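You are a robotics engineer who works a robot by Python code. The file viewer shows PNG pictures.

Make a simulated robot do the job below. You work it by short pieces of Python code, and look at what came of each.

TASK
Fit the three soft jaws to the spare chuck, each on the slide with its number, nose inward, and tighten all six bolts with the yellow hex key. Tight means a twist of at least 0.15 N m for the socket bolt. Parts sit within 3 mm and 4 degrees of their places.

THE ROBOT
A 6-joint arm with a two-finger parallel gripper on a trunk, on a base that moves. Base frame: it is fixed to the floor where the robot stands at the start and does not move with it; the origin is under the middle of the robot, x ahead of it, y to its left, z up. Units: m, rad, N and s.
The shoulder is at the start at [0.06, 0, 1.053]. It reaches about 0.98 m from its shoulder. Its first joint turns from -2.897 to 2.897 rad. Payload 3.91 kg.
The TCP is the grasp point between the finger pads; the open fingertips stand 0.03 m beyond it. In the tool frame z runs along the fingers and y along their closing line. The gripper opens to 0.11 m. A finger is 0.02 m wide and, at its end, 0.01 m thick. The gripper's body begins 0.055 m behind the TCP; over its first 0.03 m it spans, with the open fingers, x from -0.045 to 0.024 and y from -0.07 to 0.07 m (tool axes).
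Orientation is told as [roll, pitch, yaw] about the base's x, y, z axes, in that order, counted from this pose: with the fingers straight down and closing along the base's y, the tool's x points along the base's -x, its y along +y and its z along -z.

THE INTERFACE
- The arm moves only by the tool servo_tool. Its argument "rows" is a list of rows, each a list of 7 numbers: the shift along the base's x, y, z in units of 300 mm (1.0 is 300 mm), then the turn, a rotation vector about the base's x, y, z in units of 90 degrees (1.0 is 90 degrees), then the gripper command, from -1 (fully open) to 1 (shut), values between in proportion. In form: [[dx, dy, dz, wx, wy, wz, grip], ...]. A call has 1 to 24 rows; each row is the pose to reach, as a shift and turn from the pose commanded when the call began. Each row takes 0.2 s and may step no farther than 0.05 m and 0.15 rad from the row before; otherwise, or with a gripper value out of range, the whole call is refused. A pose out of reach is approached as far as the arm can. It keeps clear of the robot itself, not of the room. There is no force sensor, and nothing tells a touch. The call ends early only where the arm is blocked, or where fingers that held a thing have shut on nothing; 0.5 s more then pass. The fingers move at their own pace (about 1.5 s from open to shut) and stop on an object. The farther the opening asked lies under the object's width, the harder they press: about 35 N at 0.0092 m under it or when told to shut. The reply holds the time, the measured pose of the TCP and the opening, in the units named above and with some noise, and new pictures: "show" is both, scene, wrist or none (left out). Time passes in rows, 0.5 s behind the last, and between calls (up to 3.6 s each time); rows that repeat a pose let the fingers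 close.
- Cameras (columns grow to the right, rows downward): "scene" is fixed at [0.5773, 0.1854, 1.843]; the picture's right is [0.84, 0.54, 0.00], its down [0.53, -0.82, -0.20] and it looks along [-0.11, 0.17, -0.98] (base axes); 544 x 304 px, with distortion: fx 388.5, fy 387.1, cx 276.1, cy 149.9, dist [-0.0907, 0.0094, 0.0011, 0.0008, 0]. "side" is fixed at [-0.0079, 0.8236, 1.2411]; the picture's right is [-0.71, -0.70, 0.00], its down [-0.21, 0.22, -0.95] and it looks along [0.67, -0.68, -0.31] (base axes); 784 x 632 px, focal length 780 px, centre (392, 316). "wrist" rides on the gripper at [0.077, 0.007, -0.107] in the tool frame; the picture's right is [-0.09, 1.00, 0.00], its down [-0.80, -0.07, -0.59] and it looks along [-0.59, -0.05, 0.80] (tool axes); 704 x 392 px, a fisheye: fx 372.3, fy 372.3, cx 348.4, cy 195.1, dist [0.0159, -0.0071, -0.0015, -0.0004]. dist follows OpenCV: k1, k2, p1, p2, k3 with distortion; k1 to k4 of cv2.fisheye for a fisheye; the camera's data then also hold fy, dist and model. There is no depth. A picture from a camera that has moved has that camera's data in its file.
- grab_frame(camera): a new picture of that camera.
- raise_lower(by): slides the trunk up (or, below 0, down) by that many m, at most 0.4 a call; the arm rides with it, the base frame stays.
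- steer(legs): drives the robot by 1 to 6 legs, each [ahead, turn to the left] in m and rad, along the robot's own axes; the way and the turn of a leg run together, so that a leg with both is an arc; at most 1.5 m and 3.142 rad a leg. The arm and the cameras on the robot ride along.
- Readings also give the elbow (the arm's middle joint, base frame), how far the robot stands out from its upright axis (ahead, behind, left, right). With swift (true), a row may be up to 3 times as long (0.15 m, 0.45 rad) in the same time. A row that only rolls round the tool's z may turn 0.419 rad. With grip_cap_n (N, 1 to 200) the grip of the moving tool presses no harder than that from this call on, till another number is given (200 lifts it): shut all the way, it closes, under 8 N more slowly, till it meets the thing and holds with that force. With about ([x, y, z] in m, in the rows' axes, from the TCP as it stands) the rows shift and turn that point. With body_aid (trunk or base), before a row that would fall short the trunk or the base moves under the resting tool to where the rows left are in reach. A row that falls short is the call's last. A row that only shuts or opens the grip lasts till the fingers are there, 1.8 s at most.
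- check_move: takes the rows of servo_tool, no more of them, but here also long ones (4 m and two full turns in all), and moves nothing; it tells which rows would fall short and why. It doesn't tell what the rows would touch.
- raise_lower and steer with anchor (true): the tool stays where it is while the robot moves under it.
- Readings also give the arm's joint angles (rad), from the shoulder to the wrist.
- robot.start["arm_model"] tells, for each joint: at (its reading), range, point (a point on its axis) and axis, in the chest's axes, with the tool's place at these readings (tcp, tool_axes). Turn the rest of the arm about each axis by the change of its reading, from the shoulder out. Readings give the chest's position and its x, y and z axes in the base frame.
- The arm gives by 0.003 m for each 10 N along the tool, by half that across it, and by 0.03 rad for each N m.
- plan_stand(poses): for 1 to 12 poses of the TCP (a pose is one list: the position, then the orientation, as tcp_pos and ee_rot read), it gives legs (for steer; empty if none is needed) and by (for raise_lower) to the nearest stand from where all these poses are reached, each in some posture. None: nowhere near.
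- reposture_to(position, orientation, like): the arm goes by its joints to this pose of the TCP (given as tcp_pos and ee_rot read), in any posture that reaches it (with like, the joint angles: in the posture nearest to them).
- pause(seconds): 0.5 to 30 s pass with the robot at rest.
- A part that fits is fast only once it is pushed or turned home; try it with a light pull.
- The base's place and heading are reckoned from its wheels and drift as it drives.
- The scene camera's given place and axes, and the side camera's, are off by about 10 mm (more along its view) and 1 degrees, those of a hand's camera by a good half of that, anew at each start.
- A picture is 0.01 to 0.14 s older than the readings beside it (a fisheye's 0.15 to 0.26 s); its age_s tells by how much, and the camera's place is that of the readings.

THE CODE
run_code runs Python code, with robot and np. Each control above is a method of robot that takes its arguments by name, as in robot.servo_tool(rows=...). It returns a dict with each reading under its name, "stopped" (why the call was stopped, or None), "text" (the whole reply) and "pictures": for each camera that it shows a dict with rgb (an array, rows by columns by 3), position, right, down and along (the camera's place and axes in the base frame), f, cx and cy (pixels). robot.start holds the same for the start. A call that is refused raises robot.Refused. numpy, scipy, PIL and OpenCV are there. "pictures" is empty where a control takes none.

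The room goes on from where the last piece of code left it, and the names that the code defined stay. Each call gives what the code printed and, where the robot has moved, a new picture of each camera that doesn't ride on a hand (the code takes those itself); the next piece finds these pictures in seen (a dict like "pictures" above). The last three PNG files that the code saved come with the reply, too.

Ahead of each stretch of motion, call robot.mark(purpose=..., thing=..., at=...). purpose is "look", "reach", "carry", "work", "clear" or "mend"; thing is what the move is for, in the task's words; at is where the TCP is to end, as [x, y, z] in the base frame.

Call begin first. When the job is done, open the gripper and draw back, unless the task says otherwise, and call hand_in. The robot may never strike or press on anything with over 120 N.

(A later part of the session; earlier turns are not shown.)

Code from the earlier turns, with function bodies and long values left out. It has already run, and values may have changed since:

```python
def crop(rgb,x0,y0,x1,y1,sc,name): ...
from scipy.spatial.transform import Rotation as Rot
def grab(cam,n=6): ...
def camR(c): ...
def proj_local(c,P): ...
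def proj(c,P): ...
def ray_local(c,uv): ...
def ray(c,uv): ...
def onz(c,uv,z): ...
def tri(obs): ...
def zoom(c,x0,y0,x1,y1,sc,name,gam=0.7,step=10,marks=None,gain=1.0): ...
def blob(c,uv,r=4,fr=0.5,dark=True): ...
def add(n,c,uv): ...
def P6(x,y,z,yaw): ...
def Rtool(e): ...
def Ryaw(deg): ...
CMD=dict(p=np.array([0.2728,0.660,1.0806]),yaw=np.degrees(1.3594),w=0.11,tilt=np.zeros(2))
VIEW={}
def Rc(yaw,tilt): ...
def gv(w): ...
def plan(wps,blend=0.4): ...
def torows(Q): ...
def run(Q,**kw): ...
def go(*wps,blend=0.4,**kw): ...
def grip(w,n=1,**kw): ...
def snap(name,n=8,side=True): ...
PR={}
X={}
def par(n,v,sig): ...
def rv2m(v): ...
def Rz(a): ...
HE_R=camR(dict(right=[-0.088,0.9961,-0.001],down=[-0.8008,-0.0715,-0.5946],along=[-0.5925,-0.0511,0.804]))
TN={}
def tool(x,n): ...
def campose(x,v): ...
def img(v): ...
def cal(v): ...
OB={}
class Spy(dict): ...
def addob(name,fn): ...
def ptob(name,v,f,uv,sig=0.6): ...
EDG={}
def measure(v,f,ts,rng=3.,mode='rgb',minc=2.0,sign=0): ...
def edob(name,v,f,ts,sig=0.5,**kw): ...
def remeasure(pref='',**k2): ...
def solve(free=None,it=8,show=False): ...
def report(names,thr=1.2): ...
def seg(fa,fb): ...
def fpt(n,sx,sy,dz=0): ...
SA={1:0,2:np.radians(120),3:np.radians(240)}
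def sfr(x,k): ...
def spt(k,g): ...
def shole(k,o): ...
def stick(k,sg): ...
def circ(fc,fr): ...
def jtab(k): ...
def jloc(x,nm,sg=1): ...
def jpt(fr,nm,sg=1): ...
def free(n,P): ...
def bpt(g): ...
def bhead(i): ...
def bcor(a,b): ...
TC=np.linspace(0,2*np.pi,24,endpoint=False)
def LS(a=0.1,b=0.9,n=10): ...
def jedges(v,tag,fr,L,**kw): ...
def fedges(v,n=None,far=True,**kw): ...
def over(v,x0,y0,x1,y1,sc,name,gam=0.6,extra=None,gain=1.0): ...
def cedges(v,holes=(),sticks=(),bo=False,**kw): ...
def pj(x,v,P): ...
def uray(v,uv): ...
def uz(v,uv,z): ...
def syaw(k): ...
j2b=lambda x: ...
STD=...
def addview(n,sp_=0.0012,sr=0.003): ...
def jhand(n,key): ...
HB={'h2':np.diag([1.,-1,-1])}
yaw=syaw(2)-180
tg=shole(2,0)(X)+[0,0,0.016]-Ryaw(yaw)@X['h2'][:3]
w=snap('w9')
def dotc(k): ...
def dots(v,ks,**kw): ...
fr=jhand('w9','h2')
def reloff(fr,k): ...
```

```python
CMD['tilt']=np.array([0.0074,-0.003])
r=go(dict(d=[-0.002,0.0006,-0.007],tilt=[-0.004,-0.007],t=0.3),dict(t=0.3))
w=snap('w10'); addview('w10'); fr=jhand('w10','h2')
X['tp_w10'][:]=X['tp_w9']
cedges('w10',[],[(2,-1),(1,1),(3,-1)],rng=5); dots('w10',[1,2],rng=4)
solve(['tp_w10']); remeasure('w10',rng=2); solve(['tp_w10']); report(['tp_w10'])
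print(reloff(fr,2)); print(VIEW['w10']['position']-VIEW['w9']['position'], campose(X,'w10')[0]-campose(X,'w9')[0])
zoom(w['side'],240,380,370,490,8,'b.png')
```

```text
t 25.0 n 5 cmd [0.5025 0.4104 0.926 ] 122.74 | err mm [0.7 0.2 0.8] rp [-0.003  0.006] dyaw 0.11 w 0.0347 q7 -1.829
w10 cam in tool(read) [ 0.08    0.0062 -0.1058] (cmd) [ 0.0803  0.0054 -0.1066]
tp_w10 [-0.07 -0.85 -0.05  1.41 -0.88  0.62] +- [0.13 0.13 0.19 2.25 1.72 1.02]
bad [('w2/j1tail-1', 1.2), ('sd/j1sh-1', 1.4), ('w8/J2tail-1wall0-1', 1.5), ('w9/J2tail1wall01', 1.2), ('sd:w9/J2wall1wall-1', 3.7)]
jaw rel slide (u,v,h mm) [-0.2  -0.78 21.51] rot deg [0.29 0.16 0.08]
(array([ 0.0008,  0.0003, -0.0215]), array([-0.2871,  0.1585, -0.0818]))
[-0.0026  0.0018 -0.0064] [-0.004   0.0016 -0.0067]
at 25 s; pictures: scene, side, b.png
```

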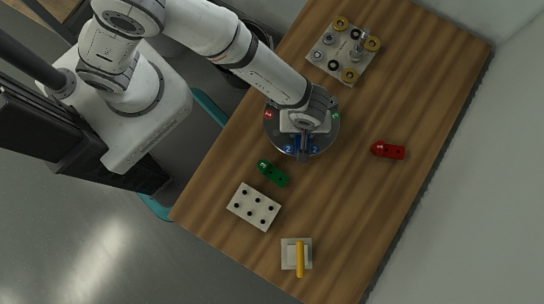

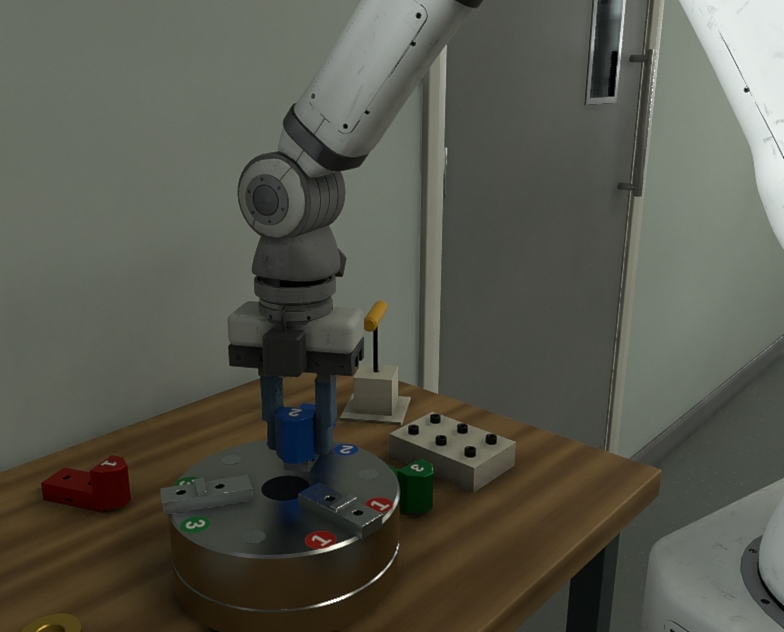

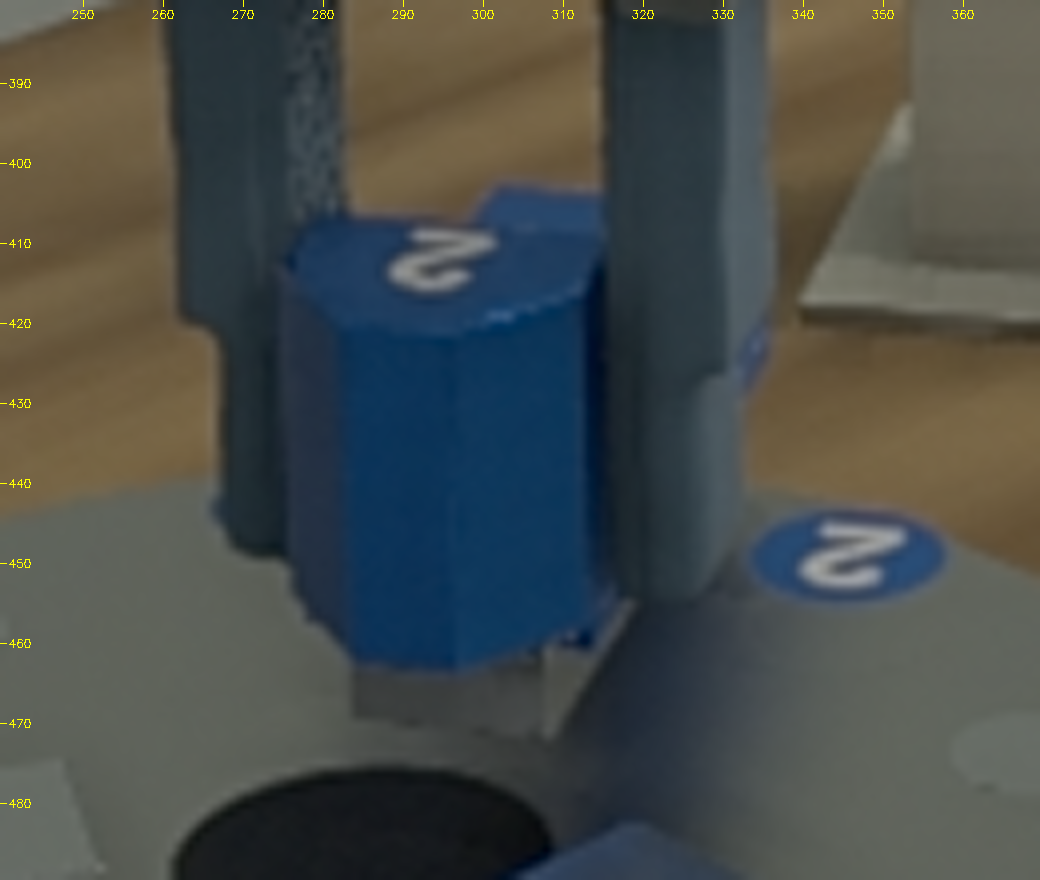

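```python
def locate(n,sticks=(),dts=(),holes=(),bo=False,rng=5):
    cedges(n,holes,sticks,bo,rng=rng); dots(n,dts,rng=rng)
    solve(['tp_'+n]); remeasure(n+'/',rng=2); solve(['tp_'+n])
    print('tp',(X['tp_'+n]*1000).round(2),'rms',{k.split('/')[1]:round(float(np.sqrt(np.mean(fn(X)**2))),1) for k,(fn,u) in OB.items() if k.startswith(n+'/')})
r=go(dict(d=[0.0005,0.0002,-0.001],t=0.2),dict(d=[0,0,-0.0065],v=0.015),dict(t=0.2))
w=snap('w11'); addview('w11')
HB['h2b']=HB['h2']; par('h2b',X['h2'],[.001,.0003,.001,.003,.02,.003]); fr=jhand('w11','h2b')
locate('w11',[(2,-1),(1,1),(3,-1)],[1,2]); jedges('w11','J2',fr,STD,rng=3); solve(['h2b']); print(X['h2b']-X['h2'])
print(reloff(fr,2))
zoom(w['side'],240,380,370,490,8,'b.png'); over('w11',170,0,540,270,3.5,'a.png')
```

```text
t 26.4 n 7 cmd [0.503  0.4106 0.9185] 122.74 | err mm [0.4 1.  4.4] rp [-0.002  0.004] dyaw 0.11 w 0.0347 q7 -1.833
w11 cam in tool(read) [ 0.0811  0.0057 -0.1048] (cmd) [ 0.0809  0.0045 -0.109 ]
tp [-0.   -1.68 -1.25  1.86 -0.92  0.58] rms {'K2-1': 0.9, 'K11': 0.4, 'K3-1': 0.3, 'D1': 0.3, 'D2': 0.3}
[ 0.0001  0.0001 -0.0001 -0.0004  0.0103  0.0005]
jaw rel slide (u,v,h mm) [-0.13 -0.57 16.47] rot deg [ 0.13 -0.35  0.01]
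(array([ 0.0006,  0.0002, -0.0165]), array([ 0.229,  0.3  , -0.015]))
at 26 s; pictures: scene, side, b.png, a.png
```

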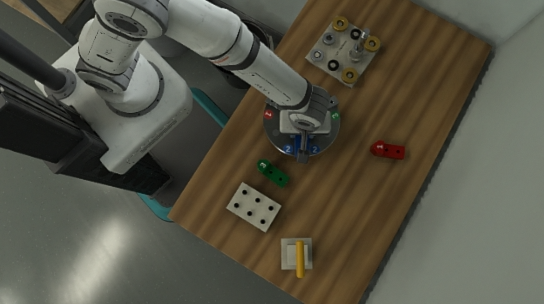

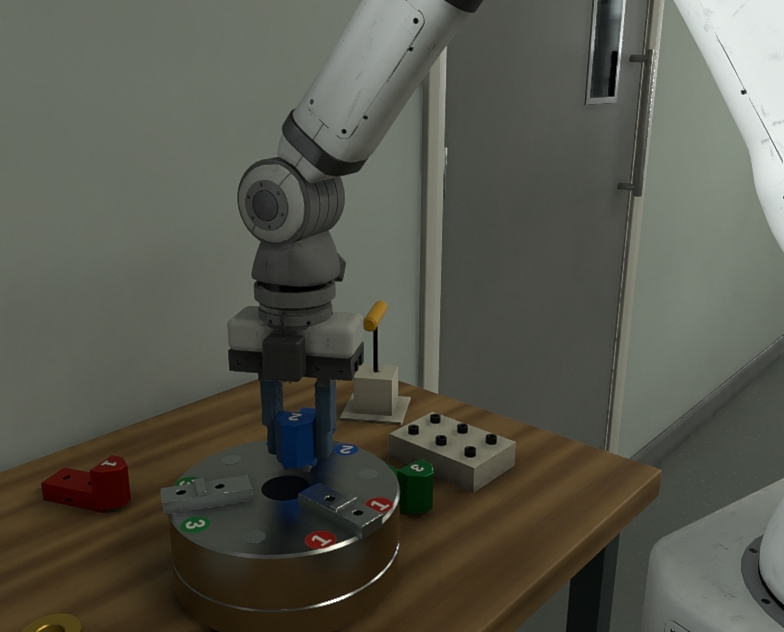

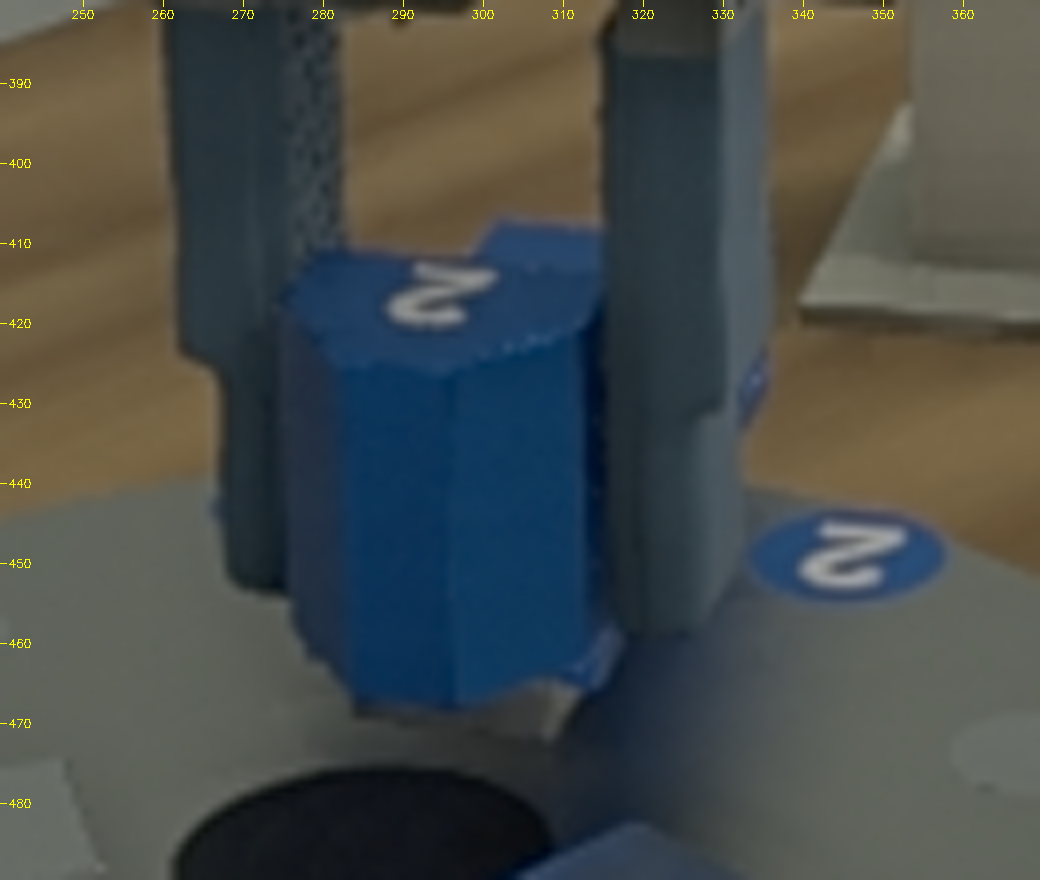

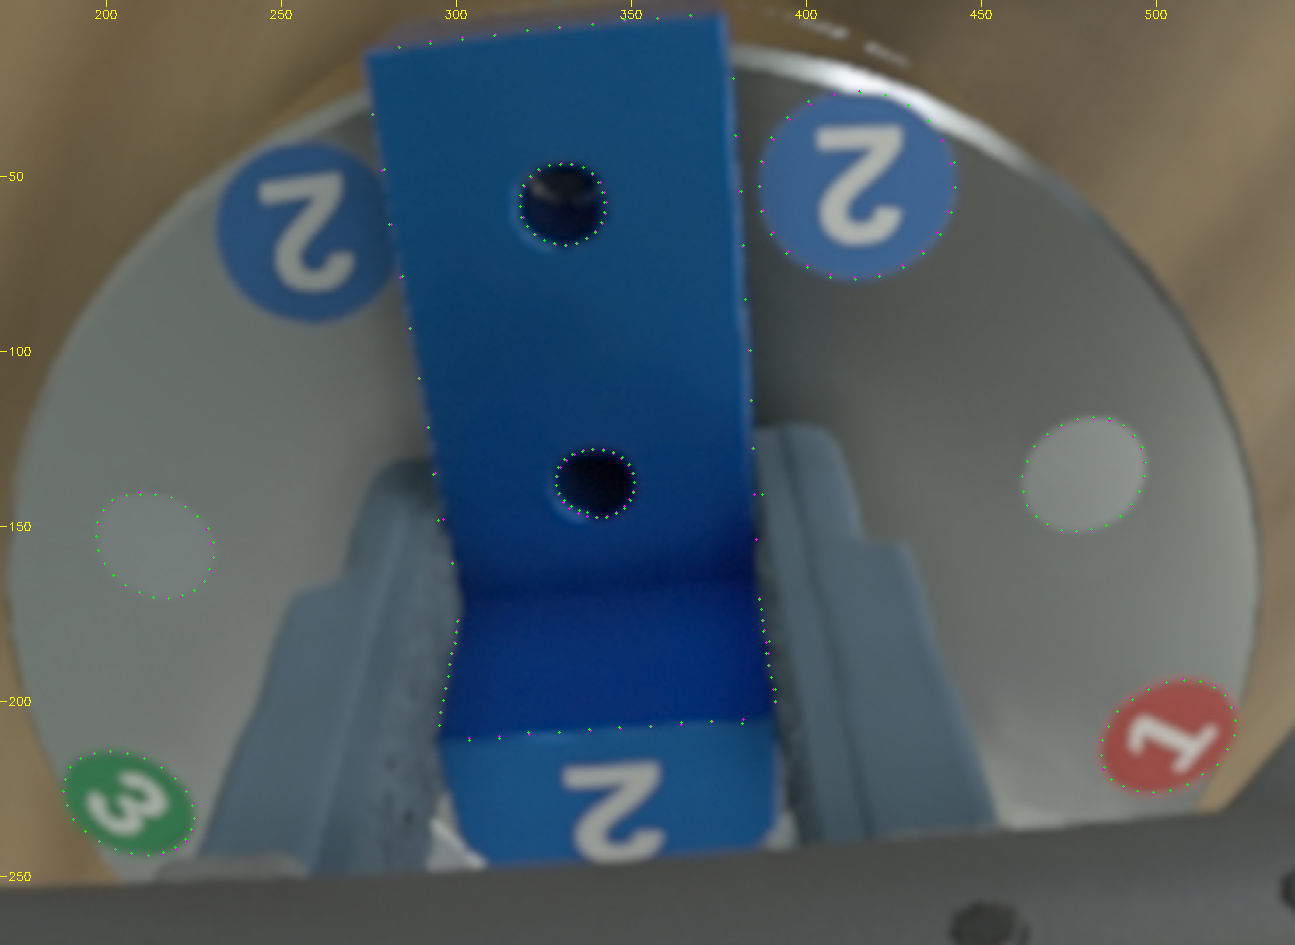

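```python
zt=X['ch'][2]-X['chs'][2]
P=uz('w11',[(172,165),(529,170),(200,80),(480,65)],zt); print('chuck r',np.linalg.norm(P[:,:2]-X['ch'][:2],axis=1))
def intool(v,uv,xplane):
    p,d=uray(v,uv); tp,R=tool(X,v if not v.startswith('sd:') else v[3:]); p=R.T@(p-tp); d=d@R
    return p+d*((xplane-p[0])/d[:,0])[:,None]
print(intool('w1',[(481,116.6),(492,121),(508,144),(527,152),(574,222),(582,224),(597,248)],0.01))
print(intool('sd:w1',[(207,401),(207,372),(192,365),(219,510),(222,568),(161,360)],-0.012))
# lower chuck body radius from the side picture's outline
for uv in [(173,560),(176,590),(399,520),(398,560)]:
    p,d=uray('sd',uv); d=d[0,:2]/np.linalg.norm(d[0,:2]); e=X['ch'][:2]-p[:2]; print(abs(d[0]*e[1]-d[1]*e[0]))
print(X['j3'],X['j1'])
```

```text
chuck r [0.0978 0.0979 0.0992 0.0969]
[[ 0.01    0.0607  0.03  ]
 [ 0.01    0.0642  0.0253]
 [ 0.01    0.064   0.0053]
 [ 0.01    0.0693 -0.0011]
 [ 0.01    0.0689 -0.0406]
 [ 0.01    0.0711 -0.0418]
 [ 0.01    0.071  -0.0519]]
[[-0.012   0.0678 -0.0427]
 [-0.012   0.0699 -0.0539]
 [-0.012   0.0555 -0.0516]
 [-0.012   0.0716 -0.0025]
 [-0.012   0.0703  0.0223]
 [-0.012   0.0198 -0.0416]]
0.09861062717791977
0.09851447235763786
0.09966683185911585
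0.0990506501964078
[ 0.4867  0.2945 -0.0338] [0.7117 0.5175 0.4392]
at 26 s; pictures: none, as the robot has not moved
```

```python
robot.mark(purpose='clear',thing='soft jaw 2 (blue)',at=[0.503,0.411,0.985])
r=go(dict(d=[0.0004,0.0002,0.002],t=0.2),dict(w=0.0,t=0.1),dict(w=0.051,t=0.01),dict(t=0.9),blend=0.1)
w=snap('w12'); addview('w12')
g=jtab(3)(X)[0]+jtab(3)(X)[1]@[-0.011,0,0]; gy=np.degrees(X['j3'][2])
robot.mark(purpose='reach',thing='soft jaw 3 (green)',at=[float(g[0]),float(g[1]),0.834])
if r['grip_width']>0.045:
    Q=plan([dict(z=0.985,v=0.15,tilt=[0,0]),dict(p=[g[0],g[1]-0.003,0.97],yaw=gy+25),dict(p=[g[0],g[1],0.92],yaw=gy),dict(z=0.86,v=0.12),dict(z=0.8335,v=0.06),dict(t=0.1)])
    print(len(Q)); r=run(Q)
    w=snap('w13'); addview('w13'); zoom(w,0,0,704,392,2,'a.png',step=50)
```

```text
t 28.1 n 7 cmd [0.5034 0.4108 0.9205] 122.74 | err mm [ 0.2 -1.7  0.9] rp [0.001 0.001] dyaw 0.11 w 0.0507 q7 -1.836
w12 cam in tool(read) [ 0.0805  0.005  -0.1065] (cmd) [ 0.0827  0.0051 -0.1069]
25
t 33.3 n 24 cmd [0.4757 0.2949 0.8343] -1.94 | err mm [-0.3 -1.1  1.2] rp [0.002 0.003] dyaw 0.04 w 0.0507 q7 0.082
t 33.7 n 1 cmd [0.4757 0.2949 0.8335] -1.94 | err mm [-0.4 -1.1  2.2] rp [0.002 0.001] dyaw 0.16 w 0.0507 q7 0.082
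w13 cam in tool(read) [ 0.0736  0.0072 -0.1062] (cmd) [ 0.0738  0.0057 -0.1085]
at 34 s; pictures: scene, side, a.png
```

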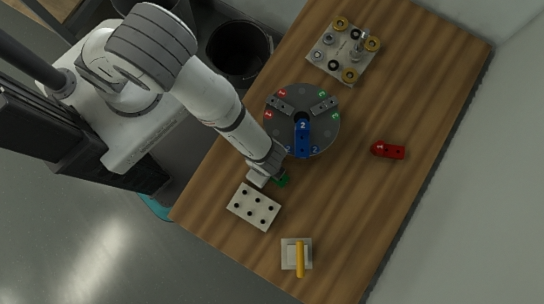

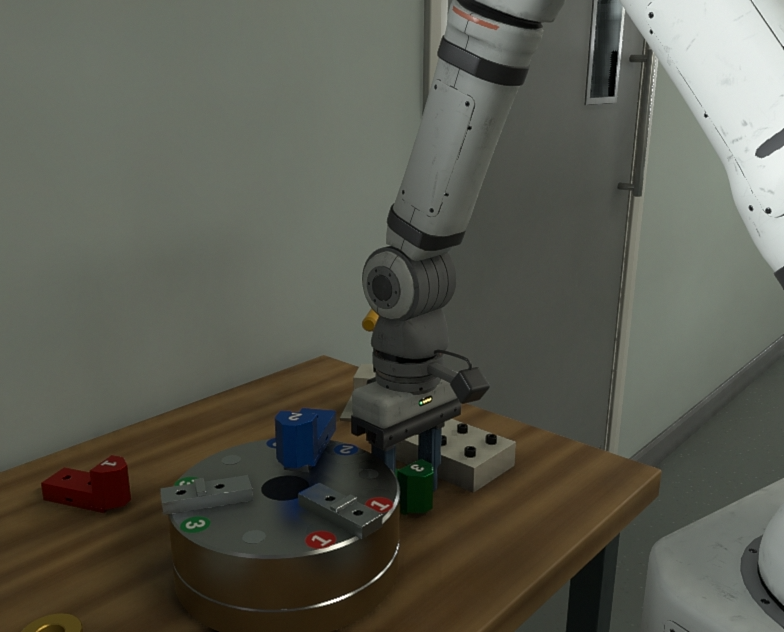

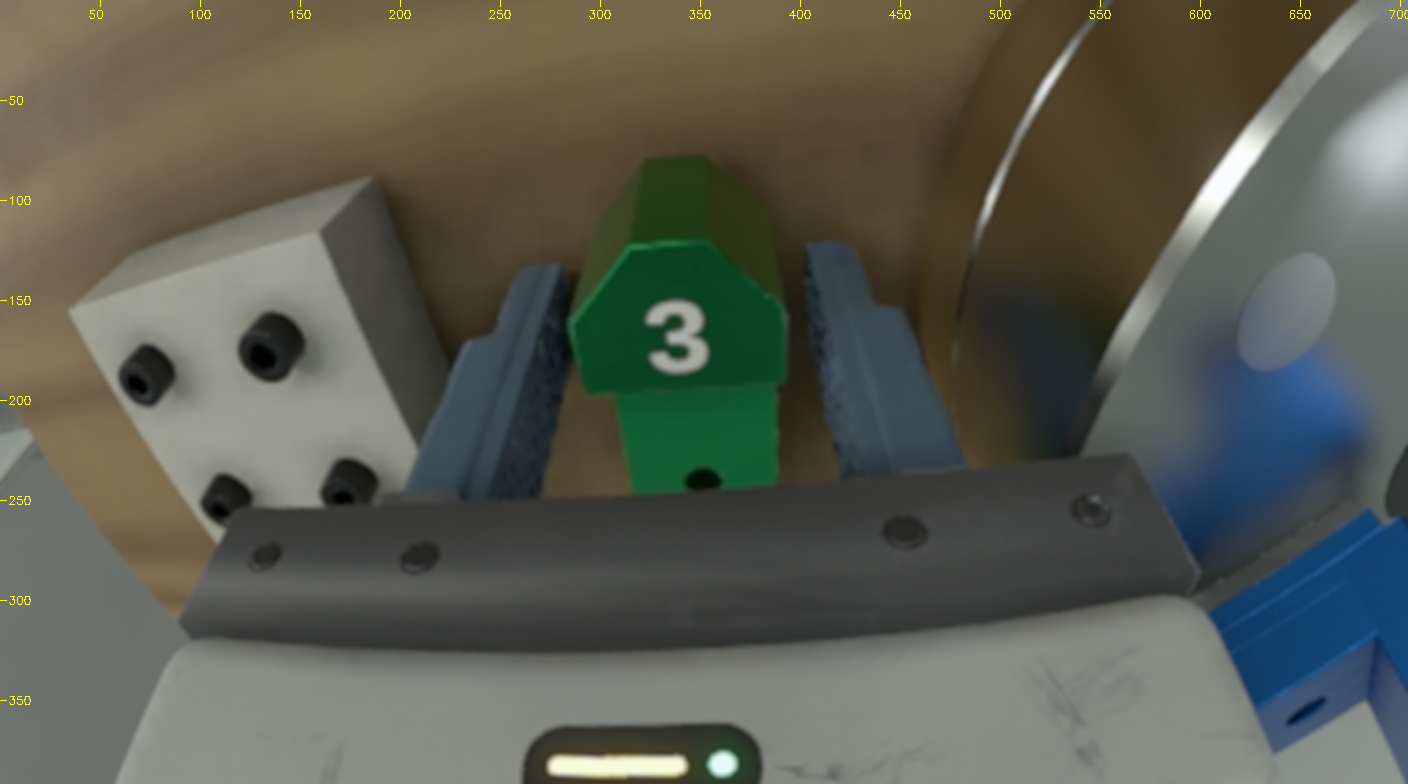

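```python
par('seat',0.0163,0.001)
def jseat(k):
    def fr(x):
        c,R=sfr(x,k); o=x['o%d'%k]; return c+R@np.array([x['chs'][0]+o[0],o[1],x['seat'][0]]),R@Rz(o[2])
    return fr
for k in(1,2,3): par('o%d'%k,[0,0,0],[.001,.001,.015])
locate('w12',[(2,-1),(1,1)],[1,2]); jedges('w12','J2',jseat(2),STD,rng=3)
NOSE=[('wall',1,'sh',1,.2,.8,5),('wall',-1,'sh',-1,.2,.8,5),('sh',1,'tip',1,.15,.85,8),('sh',-1,'tip',-1,.15,.85,8),('tip',1,'tip',-1,.2,.8,6),('wall',1,'wall',-1,.05,.95,12),('tail',1,'wall0',1,.25,.6,6),('tail',-1,'wall0',-1,.25,.6,6)]
ptob('a','w13',jpt(jtab(3),'wall',-1),(292.5,197.5),2); ptob('b','w13',jpt(jtab(3),'wall',1),(393.5,191),2)
ptob('c','w13',bcor(-1,1),(160,115),1); ptob('d','w13',bcor(-1,-1),(33.5,155.5),1)
solve(['tp_w13']); jedges('w13','J3',jtab(3),NOSE,rng=4); dots('w13',[1],rng=5); fedges('w13',far=True,rng=2)
for k in ('w13/fe1','w13/fe-1'): OB.pop(k,None); EDG.pop(k,None)
for nm,a,b,t in [('e1',(-1,1),(-1,-1),LS()),('e2',(-1,1),(1,1),LS(.05,.45)),('e3',(-1,-1),(1,-1),LS(.05,.45))]: edob(nm,'w13',seg(bcor(*a),bcor(*b)),t,0.5)
solve(); remeasure('w13/',rng=2); solve()
report(['he','ch','chs','js','jz','seat','o2','j3','blk','bls','tp_w12','tp_w13'])
p,R=tool(X,'w13'); print('jaw in tool',R.T@(jtab(3)(X)[0]-p), 'tip over table',p[2]-0.03-(X['jz'][0]-0.0195))
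over('w13',20,60,460,280,3,'a.png'); zoom(VIEW['w13']['side'],240,390,370,490,8,'b.png'); zoom(VIEW['w13'],580,230,704,392,6,'c.png')
```

```text
tp [ 0.48  0.34 -0.49  2.12 -2.22 -0.33] rms {'K2-1': 0.9, 'K11': 0.3, 'D1': 0.3, 'D2': 0.3}
he [ 1.62  2.76 -4.49  2.68 -5.54  3.78] +- [0.42 0.21 0.67 1.67 2.42 1.57]
ch [ 479.92  447.22  890.85 3188.16] +- [0.46 0.46 0.66 1.58]
chs [56.08 87.78 11.43] +- [0.2  0.27 0.15]
js [ 17.33  49.5  -15.05 -29.16 -42.7    5.26  24.09  20.28] +- [0.05 0.17 0.14 0.23 0.21 0.15 0.2  1.06]
jz [821.01] +- [0.72]
seat [16.03] +- [0.37]
o2 [ 0.34 -0.51 -0.95] +- [0.21 0.14 1.99]
j3 [487.43 294.98 -43.14] +- [0.54 0.5  2.93]
blk [501.29 193.07 829.07  44.3 ] +- [0.69 0.87 0.92 3.57]
bls [39.96 60.1  39.87  3.48] +- [0.29 0.43 0.28 0.48]
tp_w12 [ 0.19  0.49 -0.25  2.23 -1.23 -0.41] +- [0.43 0.41 0.45 2.61 1.86 1.52]
tp_w13 [ 0.52  0.9  -0.35  3.5   1.64  1.46] +- [0.59 0.5  0.49 2.19 2.61 2.09]
bad [('sc/j3hi', 1.2), ('w8/J2tail-1wall0-1', 1.5), ('w9/J2tail1wall01', 1.2), ('sd:w9/J2wall1wall-1', 3.6), ('w11/J2tail-1wall0-1', 1.4), ('w13/J3wall-1sh-1', 2.8), ('w13/ff1', 1.3), ('w13/ff-1', 1.3)]
jaw in tool [-0.0116  0.0006  0.0143] tip over table 0.0038424841616784278
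at 34 s; pictures: a.png, b.png, c.png
```

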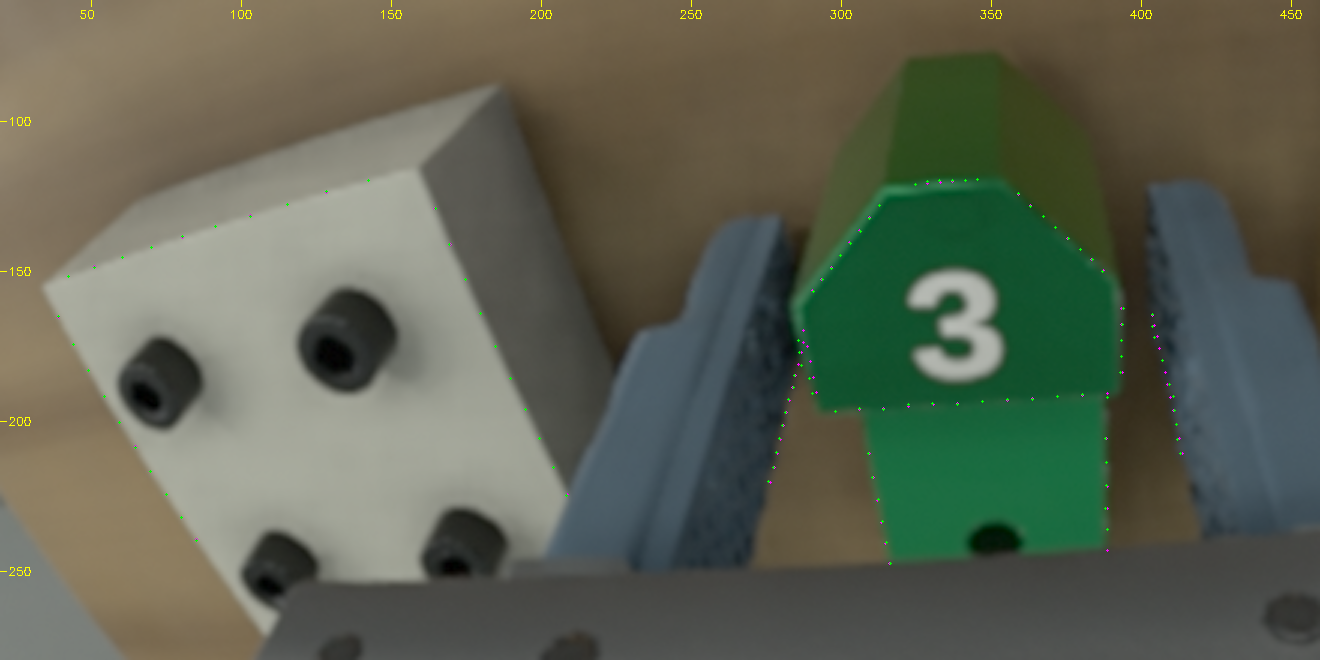

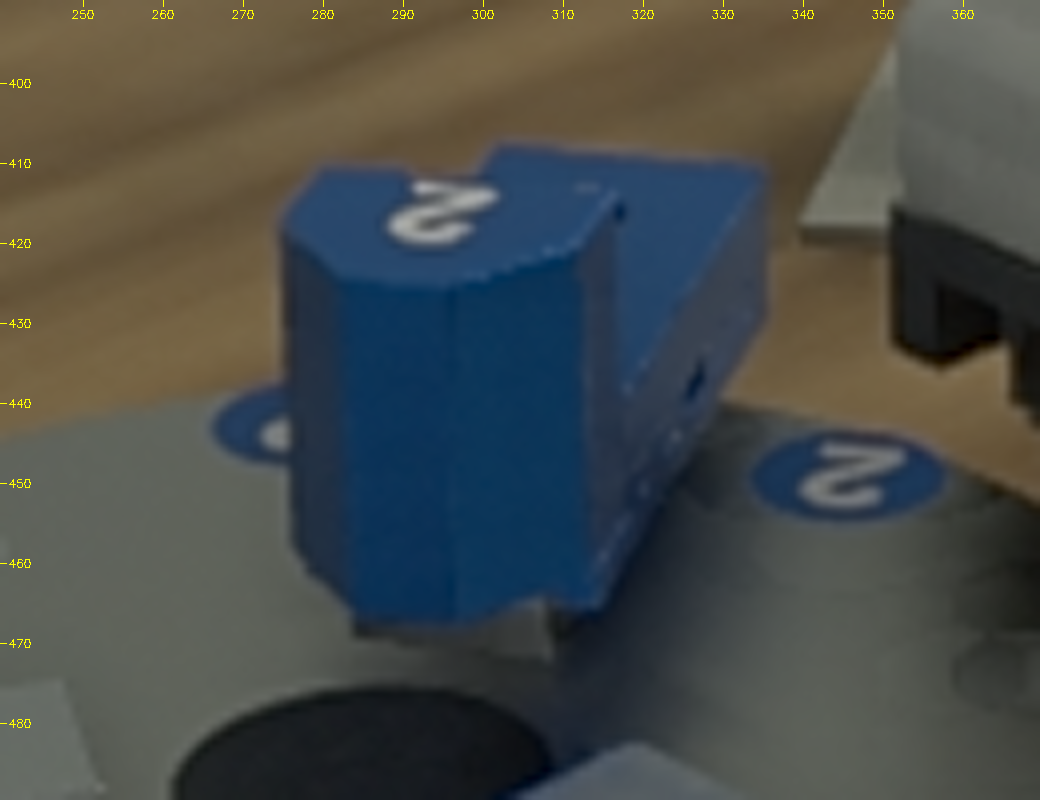

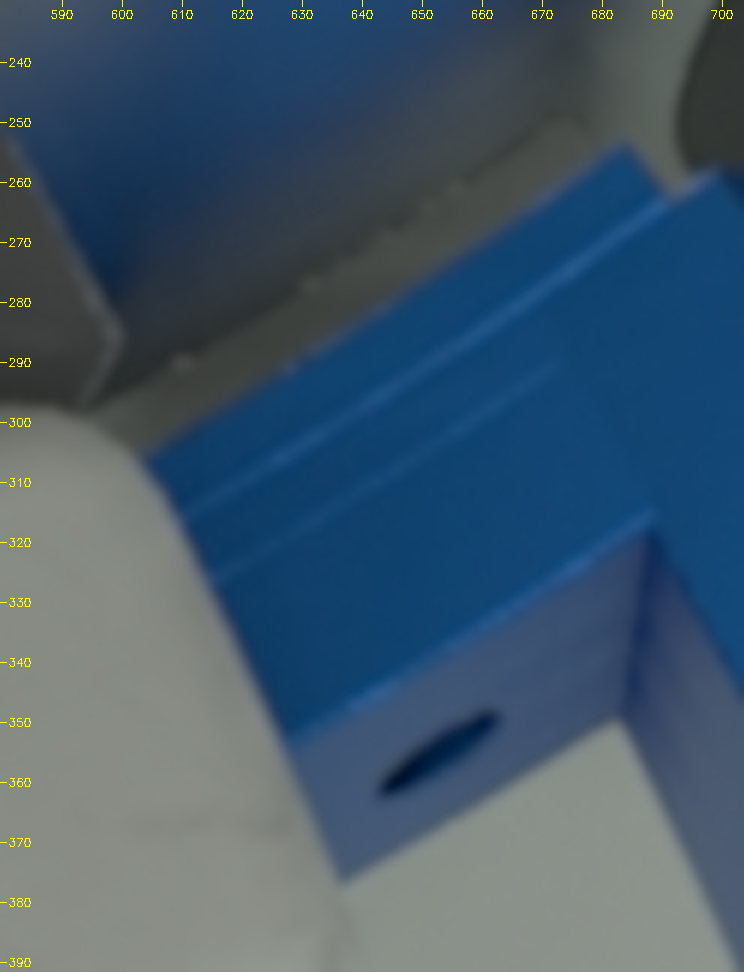

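```python
def rm(*ks):
    for k in ks: OB.pop(k,None); EDG.pop(k,None)
rm('sd:w9/J2wall1wall-1','w13/J3wall-1sh-1')
_plan=plan
def plan(wps,blend=0.4):
    Q=_plan(wps,blend)
    if 24<len(Q)<=26:
        q0=np.r_[CMD['p'],CMD['yaw'],CMD['w'],CMD['tilt']]; A=np.vstack([q0,Q])
        c=np.maximum(np.abs(np.diff(A[:,3]))/8.45,np.linalg.norm(np.diff(A[:,:3],axis=0),axis=1)/0.049)
        for f in np.arange(1,0.5,-0.01):
            dt=np.maximum(c,f)
            if dt.sum()<=24:
                T=np.r_[0,np.cumsum(dt)]; return np.array([[np.interp(t,T,A[:,k]) for k in range(7)] for t in np.linspace(0,T[-1],25)[1:]])
    return Q
r=grip(0.0,2)
w=snap('w14',side=False); addview('w14')
HB['h3']=np.diag([-1.,1,-1]); par('h3',[-0.0116,0,0.0143,0,0,0],[.001,.0005,.0006,.005,.01,.005])
jedges('w14','J3',jhand('w14','h3'),NOSE[2:],rng=3); solve(['h3']); print(X['h3'])
yaw=syaw(3)-360
tg=shole(3,0)(X)+[0,0,0.016]-Ryaw(yaw)@X['h3'][:3]; print(tg,yaw)
robot.mark(purpose='carry',thing='soft jaw 3 (green)',at=[float(v) for v in tg])
if 0.033<r['grip_width']<0.036:
    r=go(dict(z=0.845,v=0.04),dict(z=0.955,v=0.12,yaw=3),dict(p=[0.477,0.34,0.981],yaw=20,v=0.13),dict(p=[tg[0],tg[1],0.979],yaw=yaw,v=0.14),dict(z=tg[2]+0.008,v=0.07),dict(t=0.2),blend=0.6)
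    w=snap('w15'); addview('w15'); zoom(w,0,0,704,392,2,'a.png',step=50); zoom(w['side'],130,380,350,540,6,'b.png')
```

```text
t 34.7 n 2 cmd [0.4757 0.2949 0.8335] -1.94 | err mm [-0.5 -1.1  1.8] rp [0.    0.001] dyaw 0.16 w 0.0347 q7 0.086
w14 cam in tool(read) [ 0.0735  0.0072 -0.1063] (cmd) [ 0.0738  0.0059 -0.1082]
[-0.0118  0.0003  0.0139  0.0044 -0.0059  0.0067]
[0.5005 0.4865 0.9208] 62.66838212398562
t 39.0 n 21 cmd [0.5005 0.4865 0.9288] 62.67 | err mm [-1.1 -0.1  0.6] rp [ 0.002 -0.001] dyaw -0.16 w 0.0347 q7 -0.634
w15 cam in tool(read) [ 0.0769  0.003  -0.1076] (cmd) [ 0.0775  0.004  -0.1081]
at 39 s; pictures: scene, side, a.png, b.png
```

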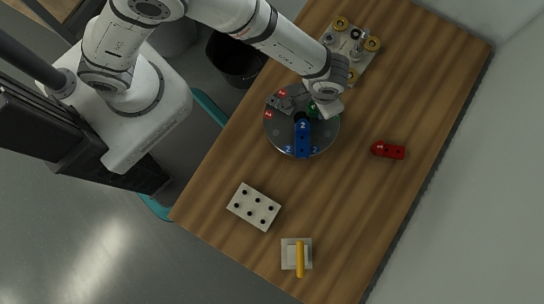

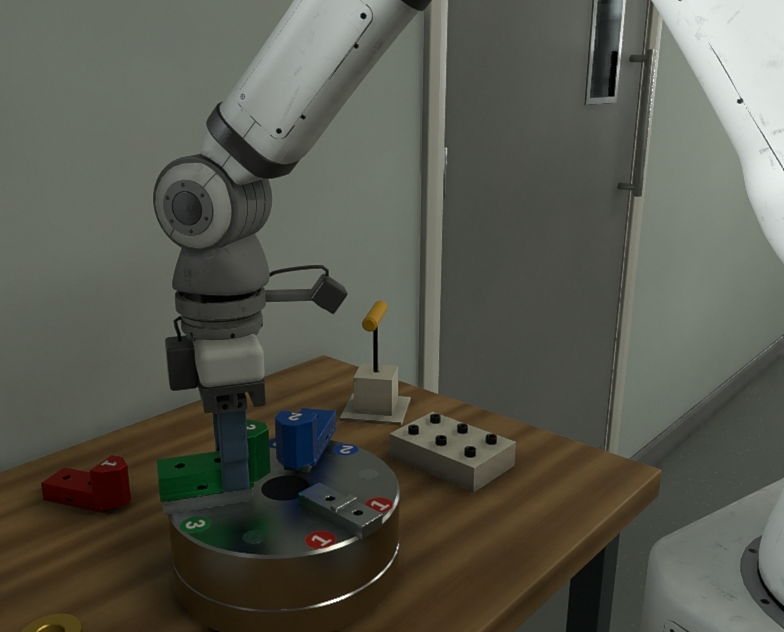

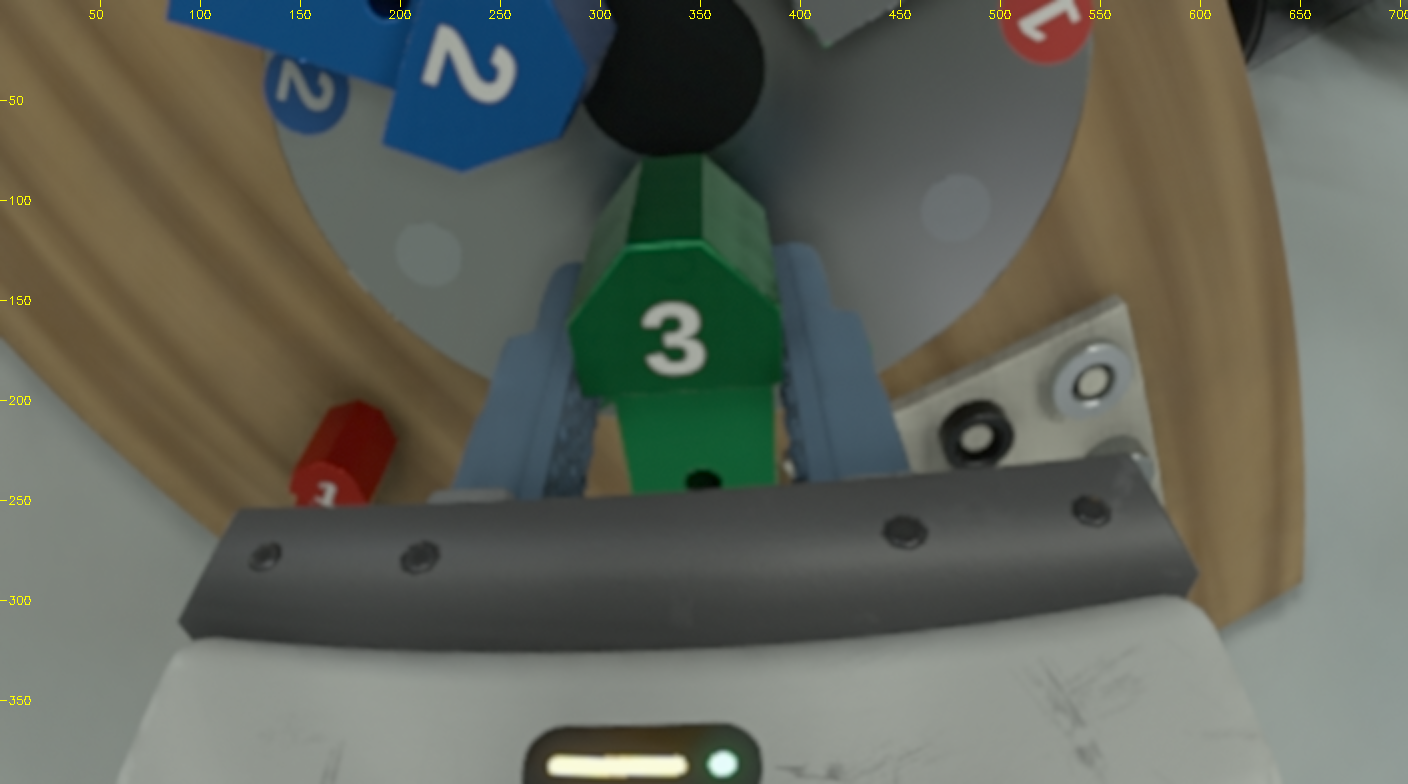

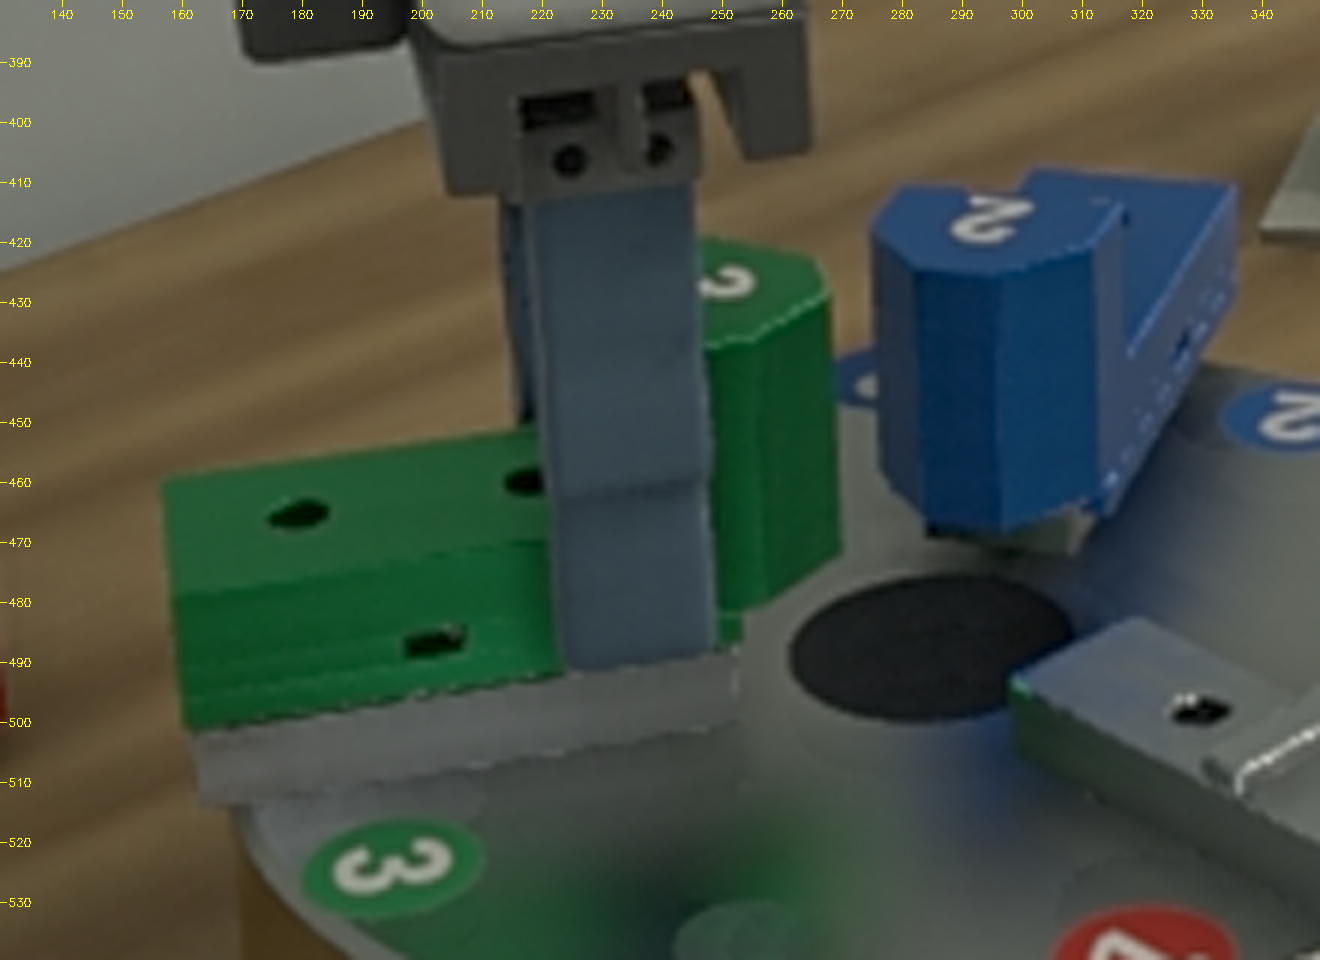

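```python
fr=jhand('w15','h3')
locate('w15',[(1,-1)],[2,3],bo=True)
jedges('w15','J3',fr,NOSE,rng=2.5)
jedges('w15','J2',jseat(2),[('wall',1,'sh',1,.2,.8,5),('sh',1,'tip',1,.15,.85,8),('wall',1,'wall',-1,.05,.25,4),('tail',1,'wall0',1,.1,.8,8)],rng=3)
jedges('sd:w15','J3',fr,['ho',('tail',1,'tail',-1),('tail',-1,'wall0',-1,.05,.7),('tail',1,'tailb',1,.1,.8,6),('sh',-1,'tip',-1,.3,.8,4),('tailb',1,'shb',1,.05,.6)],rng=2.5)
jedges('sd:w15','J2',jseat(2),[('tail',1,'tail',-1),('sh',1,'shb',1,.1,.4,5),('tail',-1,'tailb',-1,.2,.8,5)],rng=2)
solve(); report(['he','ch','js','seat','o2','h3','tp_w15']); d,rr=reloff(fr,3); print(d,rr)
over('w15',110,0,560,260,3,'a.png'); over('sd:w15',130,400,350,540,6,'b.png')
```

```text
tp [ 1.34 -0.11  1.43 -0.09  1.05 -0.43] rms {'K1-1': 0.3, 'bore': 0.9, 'D2': 0.3, 'D3': 0.3}
he [ 1.65  2.53 -4.59  2.08 -5.62  2.81] +- [0.38 0.2  0.57 1.64 2.23 1.53]
ch [ 479.73  447.19  891.   3189.28] +- [0.42 0.43 0.56 1.5 ]
js [ 17.3   49.52 -14.71 -29.1  -42.72   5.21  24.54  19.81] +- [0.05 0.16 0.12 0.17 0.18 0.09 0.16 1.05]
seat [15.79] +- [0.22]
o2 [ 0.2  -0.32 -1.17] +- [0.16 0.1  1.63]
h3 [-10.8    0.11  14.52   4.46  18.09   9.1 ] +- [0.26 0.06 0.41 3.08 3.93 2.35]
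tp_w15 [ 1.05 -0.03  1.04 -0.25  0.69  0.15] +- [0.46 0.43 0.41 2.07 2.05 1.39]
bad [('sd/s2o', 1.3), ('sc/j3hi', 1.3), ('w8/J2tail-1wall0-1', 1.5), ('w9/J2tail1wall01', 1.2), ('w11/J2tail-1wall0-1', 1.4), ('w13/ff1', 1.3), ('w13/ff-1', 1.3), ('w14/J3tail1wall01', 1.5), ('w15/J3wall1sh1', 2.4), ('w15/J3wall-1sh-1', 2.3), ('w15/J3sh1tip1', 2.1), ('w15/J3tail1wall01', 1.5), ('w15/J2tail1wall01', 1.3), ('sd:w15/J3ho', 1.3)]
jaw rel slide (u,v,h mm) [-0.96 -0.37 24.92] rot deg [-0.13  1.05 -0.71]
[ 0.0001  0.001  -0.0249] [ 0.9934 -0.366   0.7089]
at 39 s; pictures: a.png, b.png
```

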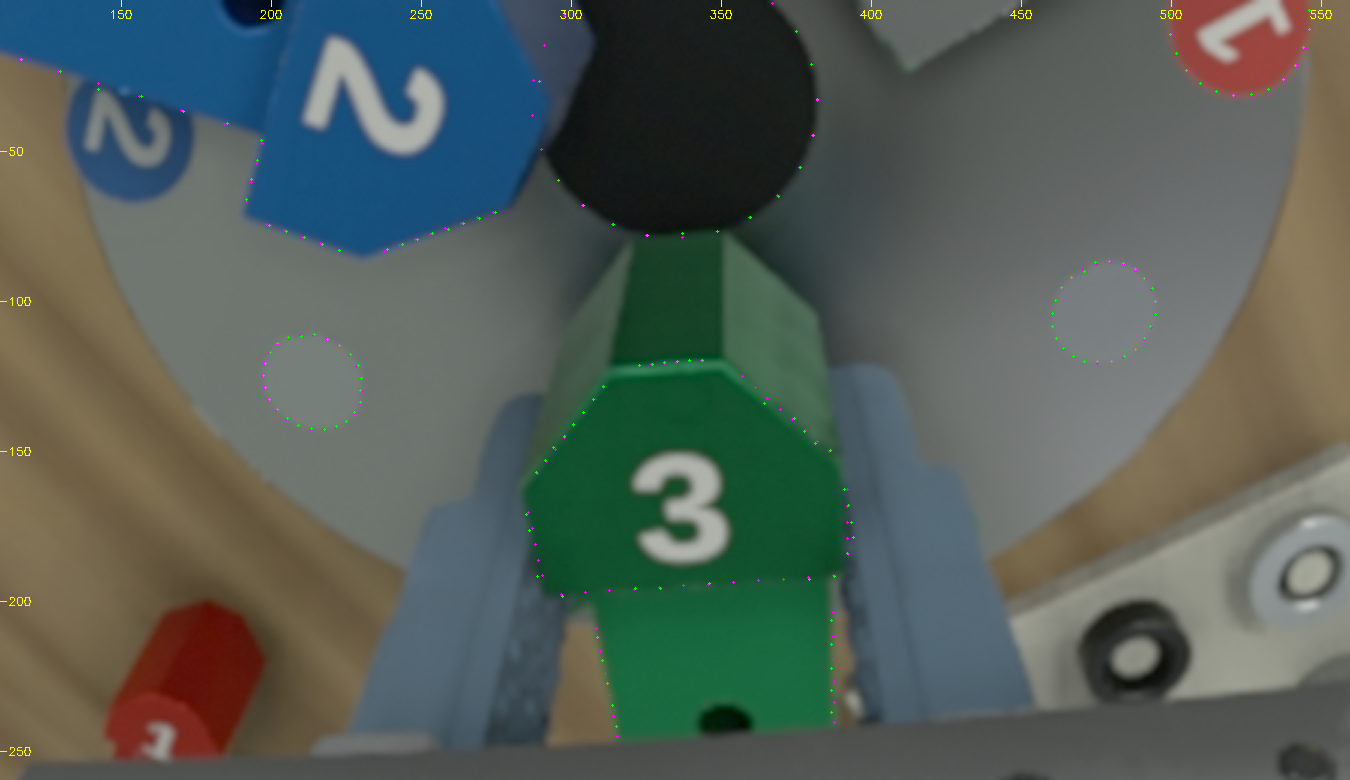

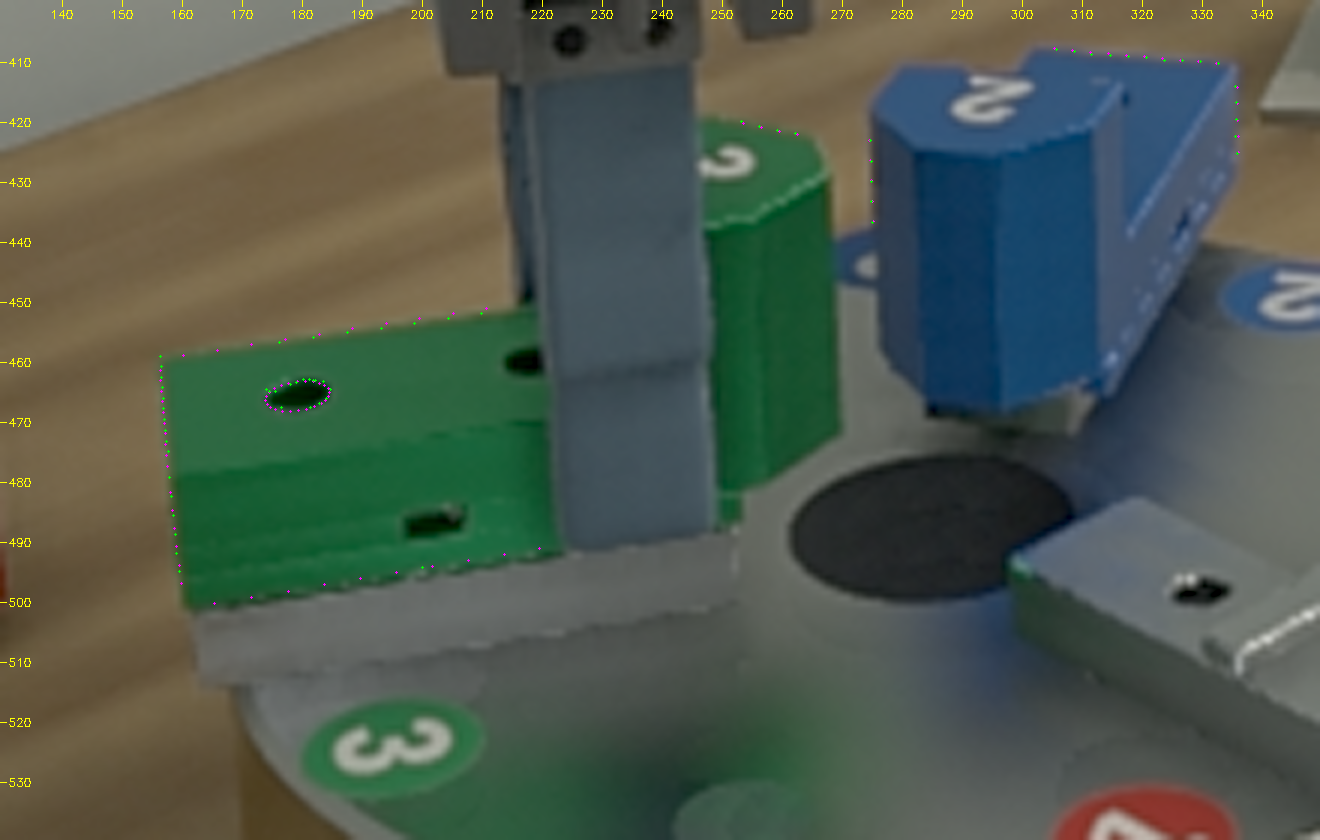

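```python
rm('w15/J3wall1sh1','w15/J3wall-1sh-1')
r=go(dict(d=[0.0003,0.0012,-0.003],yaw=CMD['yaw']+0.5,t=0.3),dict(d=[0,0,-0.0078],v=0.015),dict(t=0.2))
w=snap('w16'); addview('w16')
HB['h3b']=HB['h3']; par('h3b',X['h3'],[.001,.0003,.001,.003,.02,.003]); fr=jhand('w16','h3b')
locate('w16',[(1,-1)],[2,3],bo=True); jedges('w16','J3',fr,NOSE[2:],rng=3); solve(['h3b'])
jedges('sd:w16','J3',fr,['ho',('tail',1,'tail',-1),('tail',-1,'wall0',-1,.05,.7),('tail',1,'tailb',1,.1,.8,6),('sh',-1,'tip',-1,.3,.8,4)],rng=2.5)
solve(['h3b','tp_w16']); print(X['h3b']-X['h3'])
print(reloff(fr,3))
over('sd:w16',130,400,350,540,6,'b.png')
```

```text
t 40.7 n 8 cmd [0.5008 0.4877 0.918 ] 63.17 | err mm [ 0.1 -1.2  3.3] rp [0.001 0.001] dyaw -0.14 w 0.0347 q7 -0.635
w16 cam in tool(read) [ 0.0761  0.0051 -0.1068] (cmd) [ 0.077   0.0046 -0.1102]
tp [-0.06  0.83  0.27  0.35  1.13 -0.22] rms {'K1-1': 0.4, 'bore': 0.6, 'D2': 0.3, 'D3': 0.3}
[-0.0003 -0.0002  0.0001 -0.0028 -0.0044 -0.0025]
jaw rel slide (u,v,h mm) [ 0.2  -0.45 16.17] rot deg [-0.03  0.84 -0.13]
(array([-0.0005,  0.    , -0.0162]), array([ 0.7578, -0.3563,  0.1276]))
at 41 s; pictures: scene, side, b.png
```

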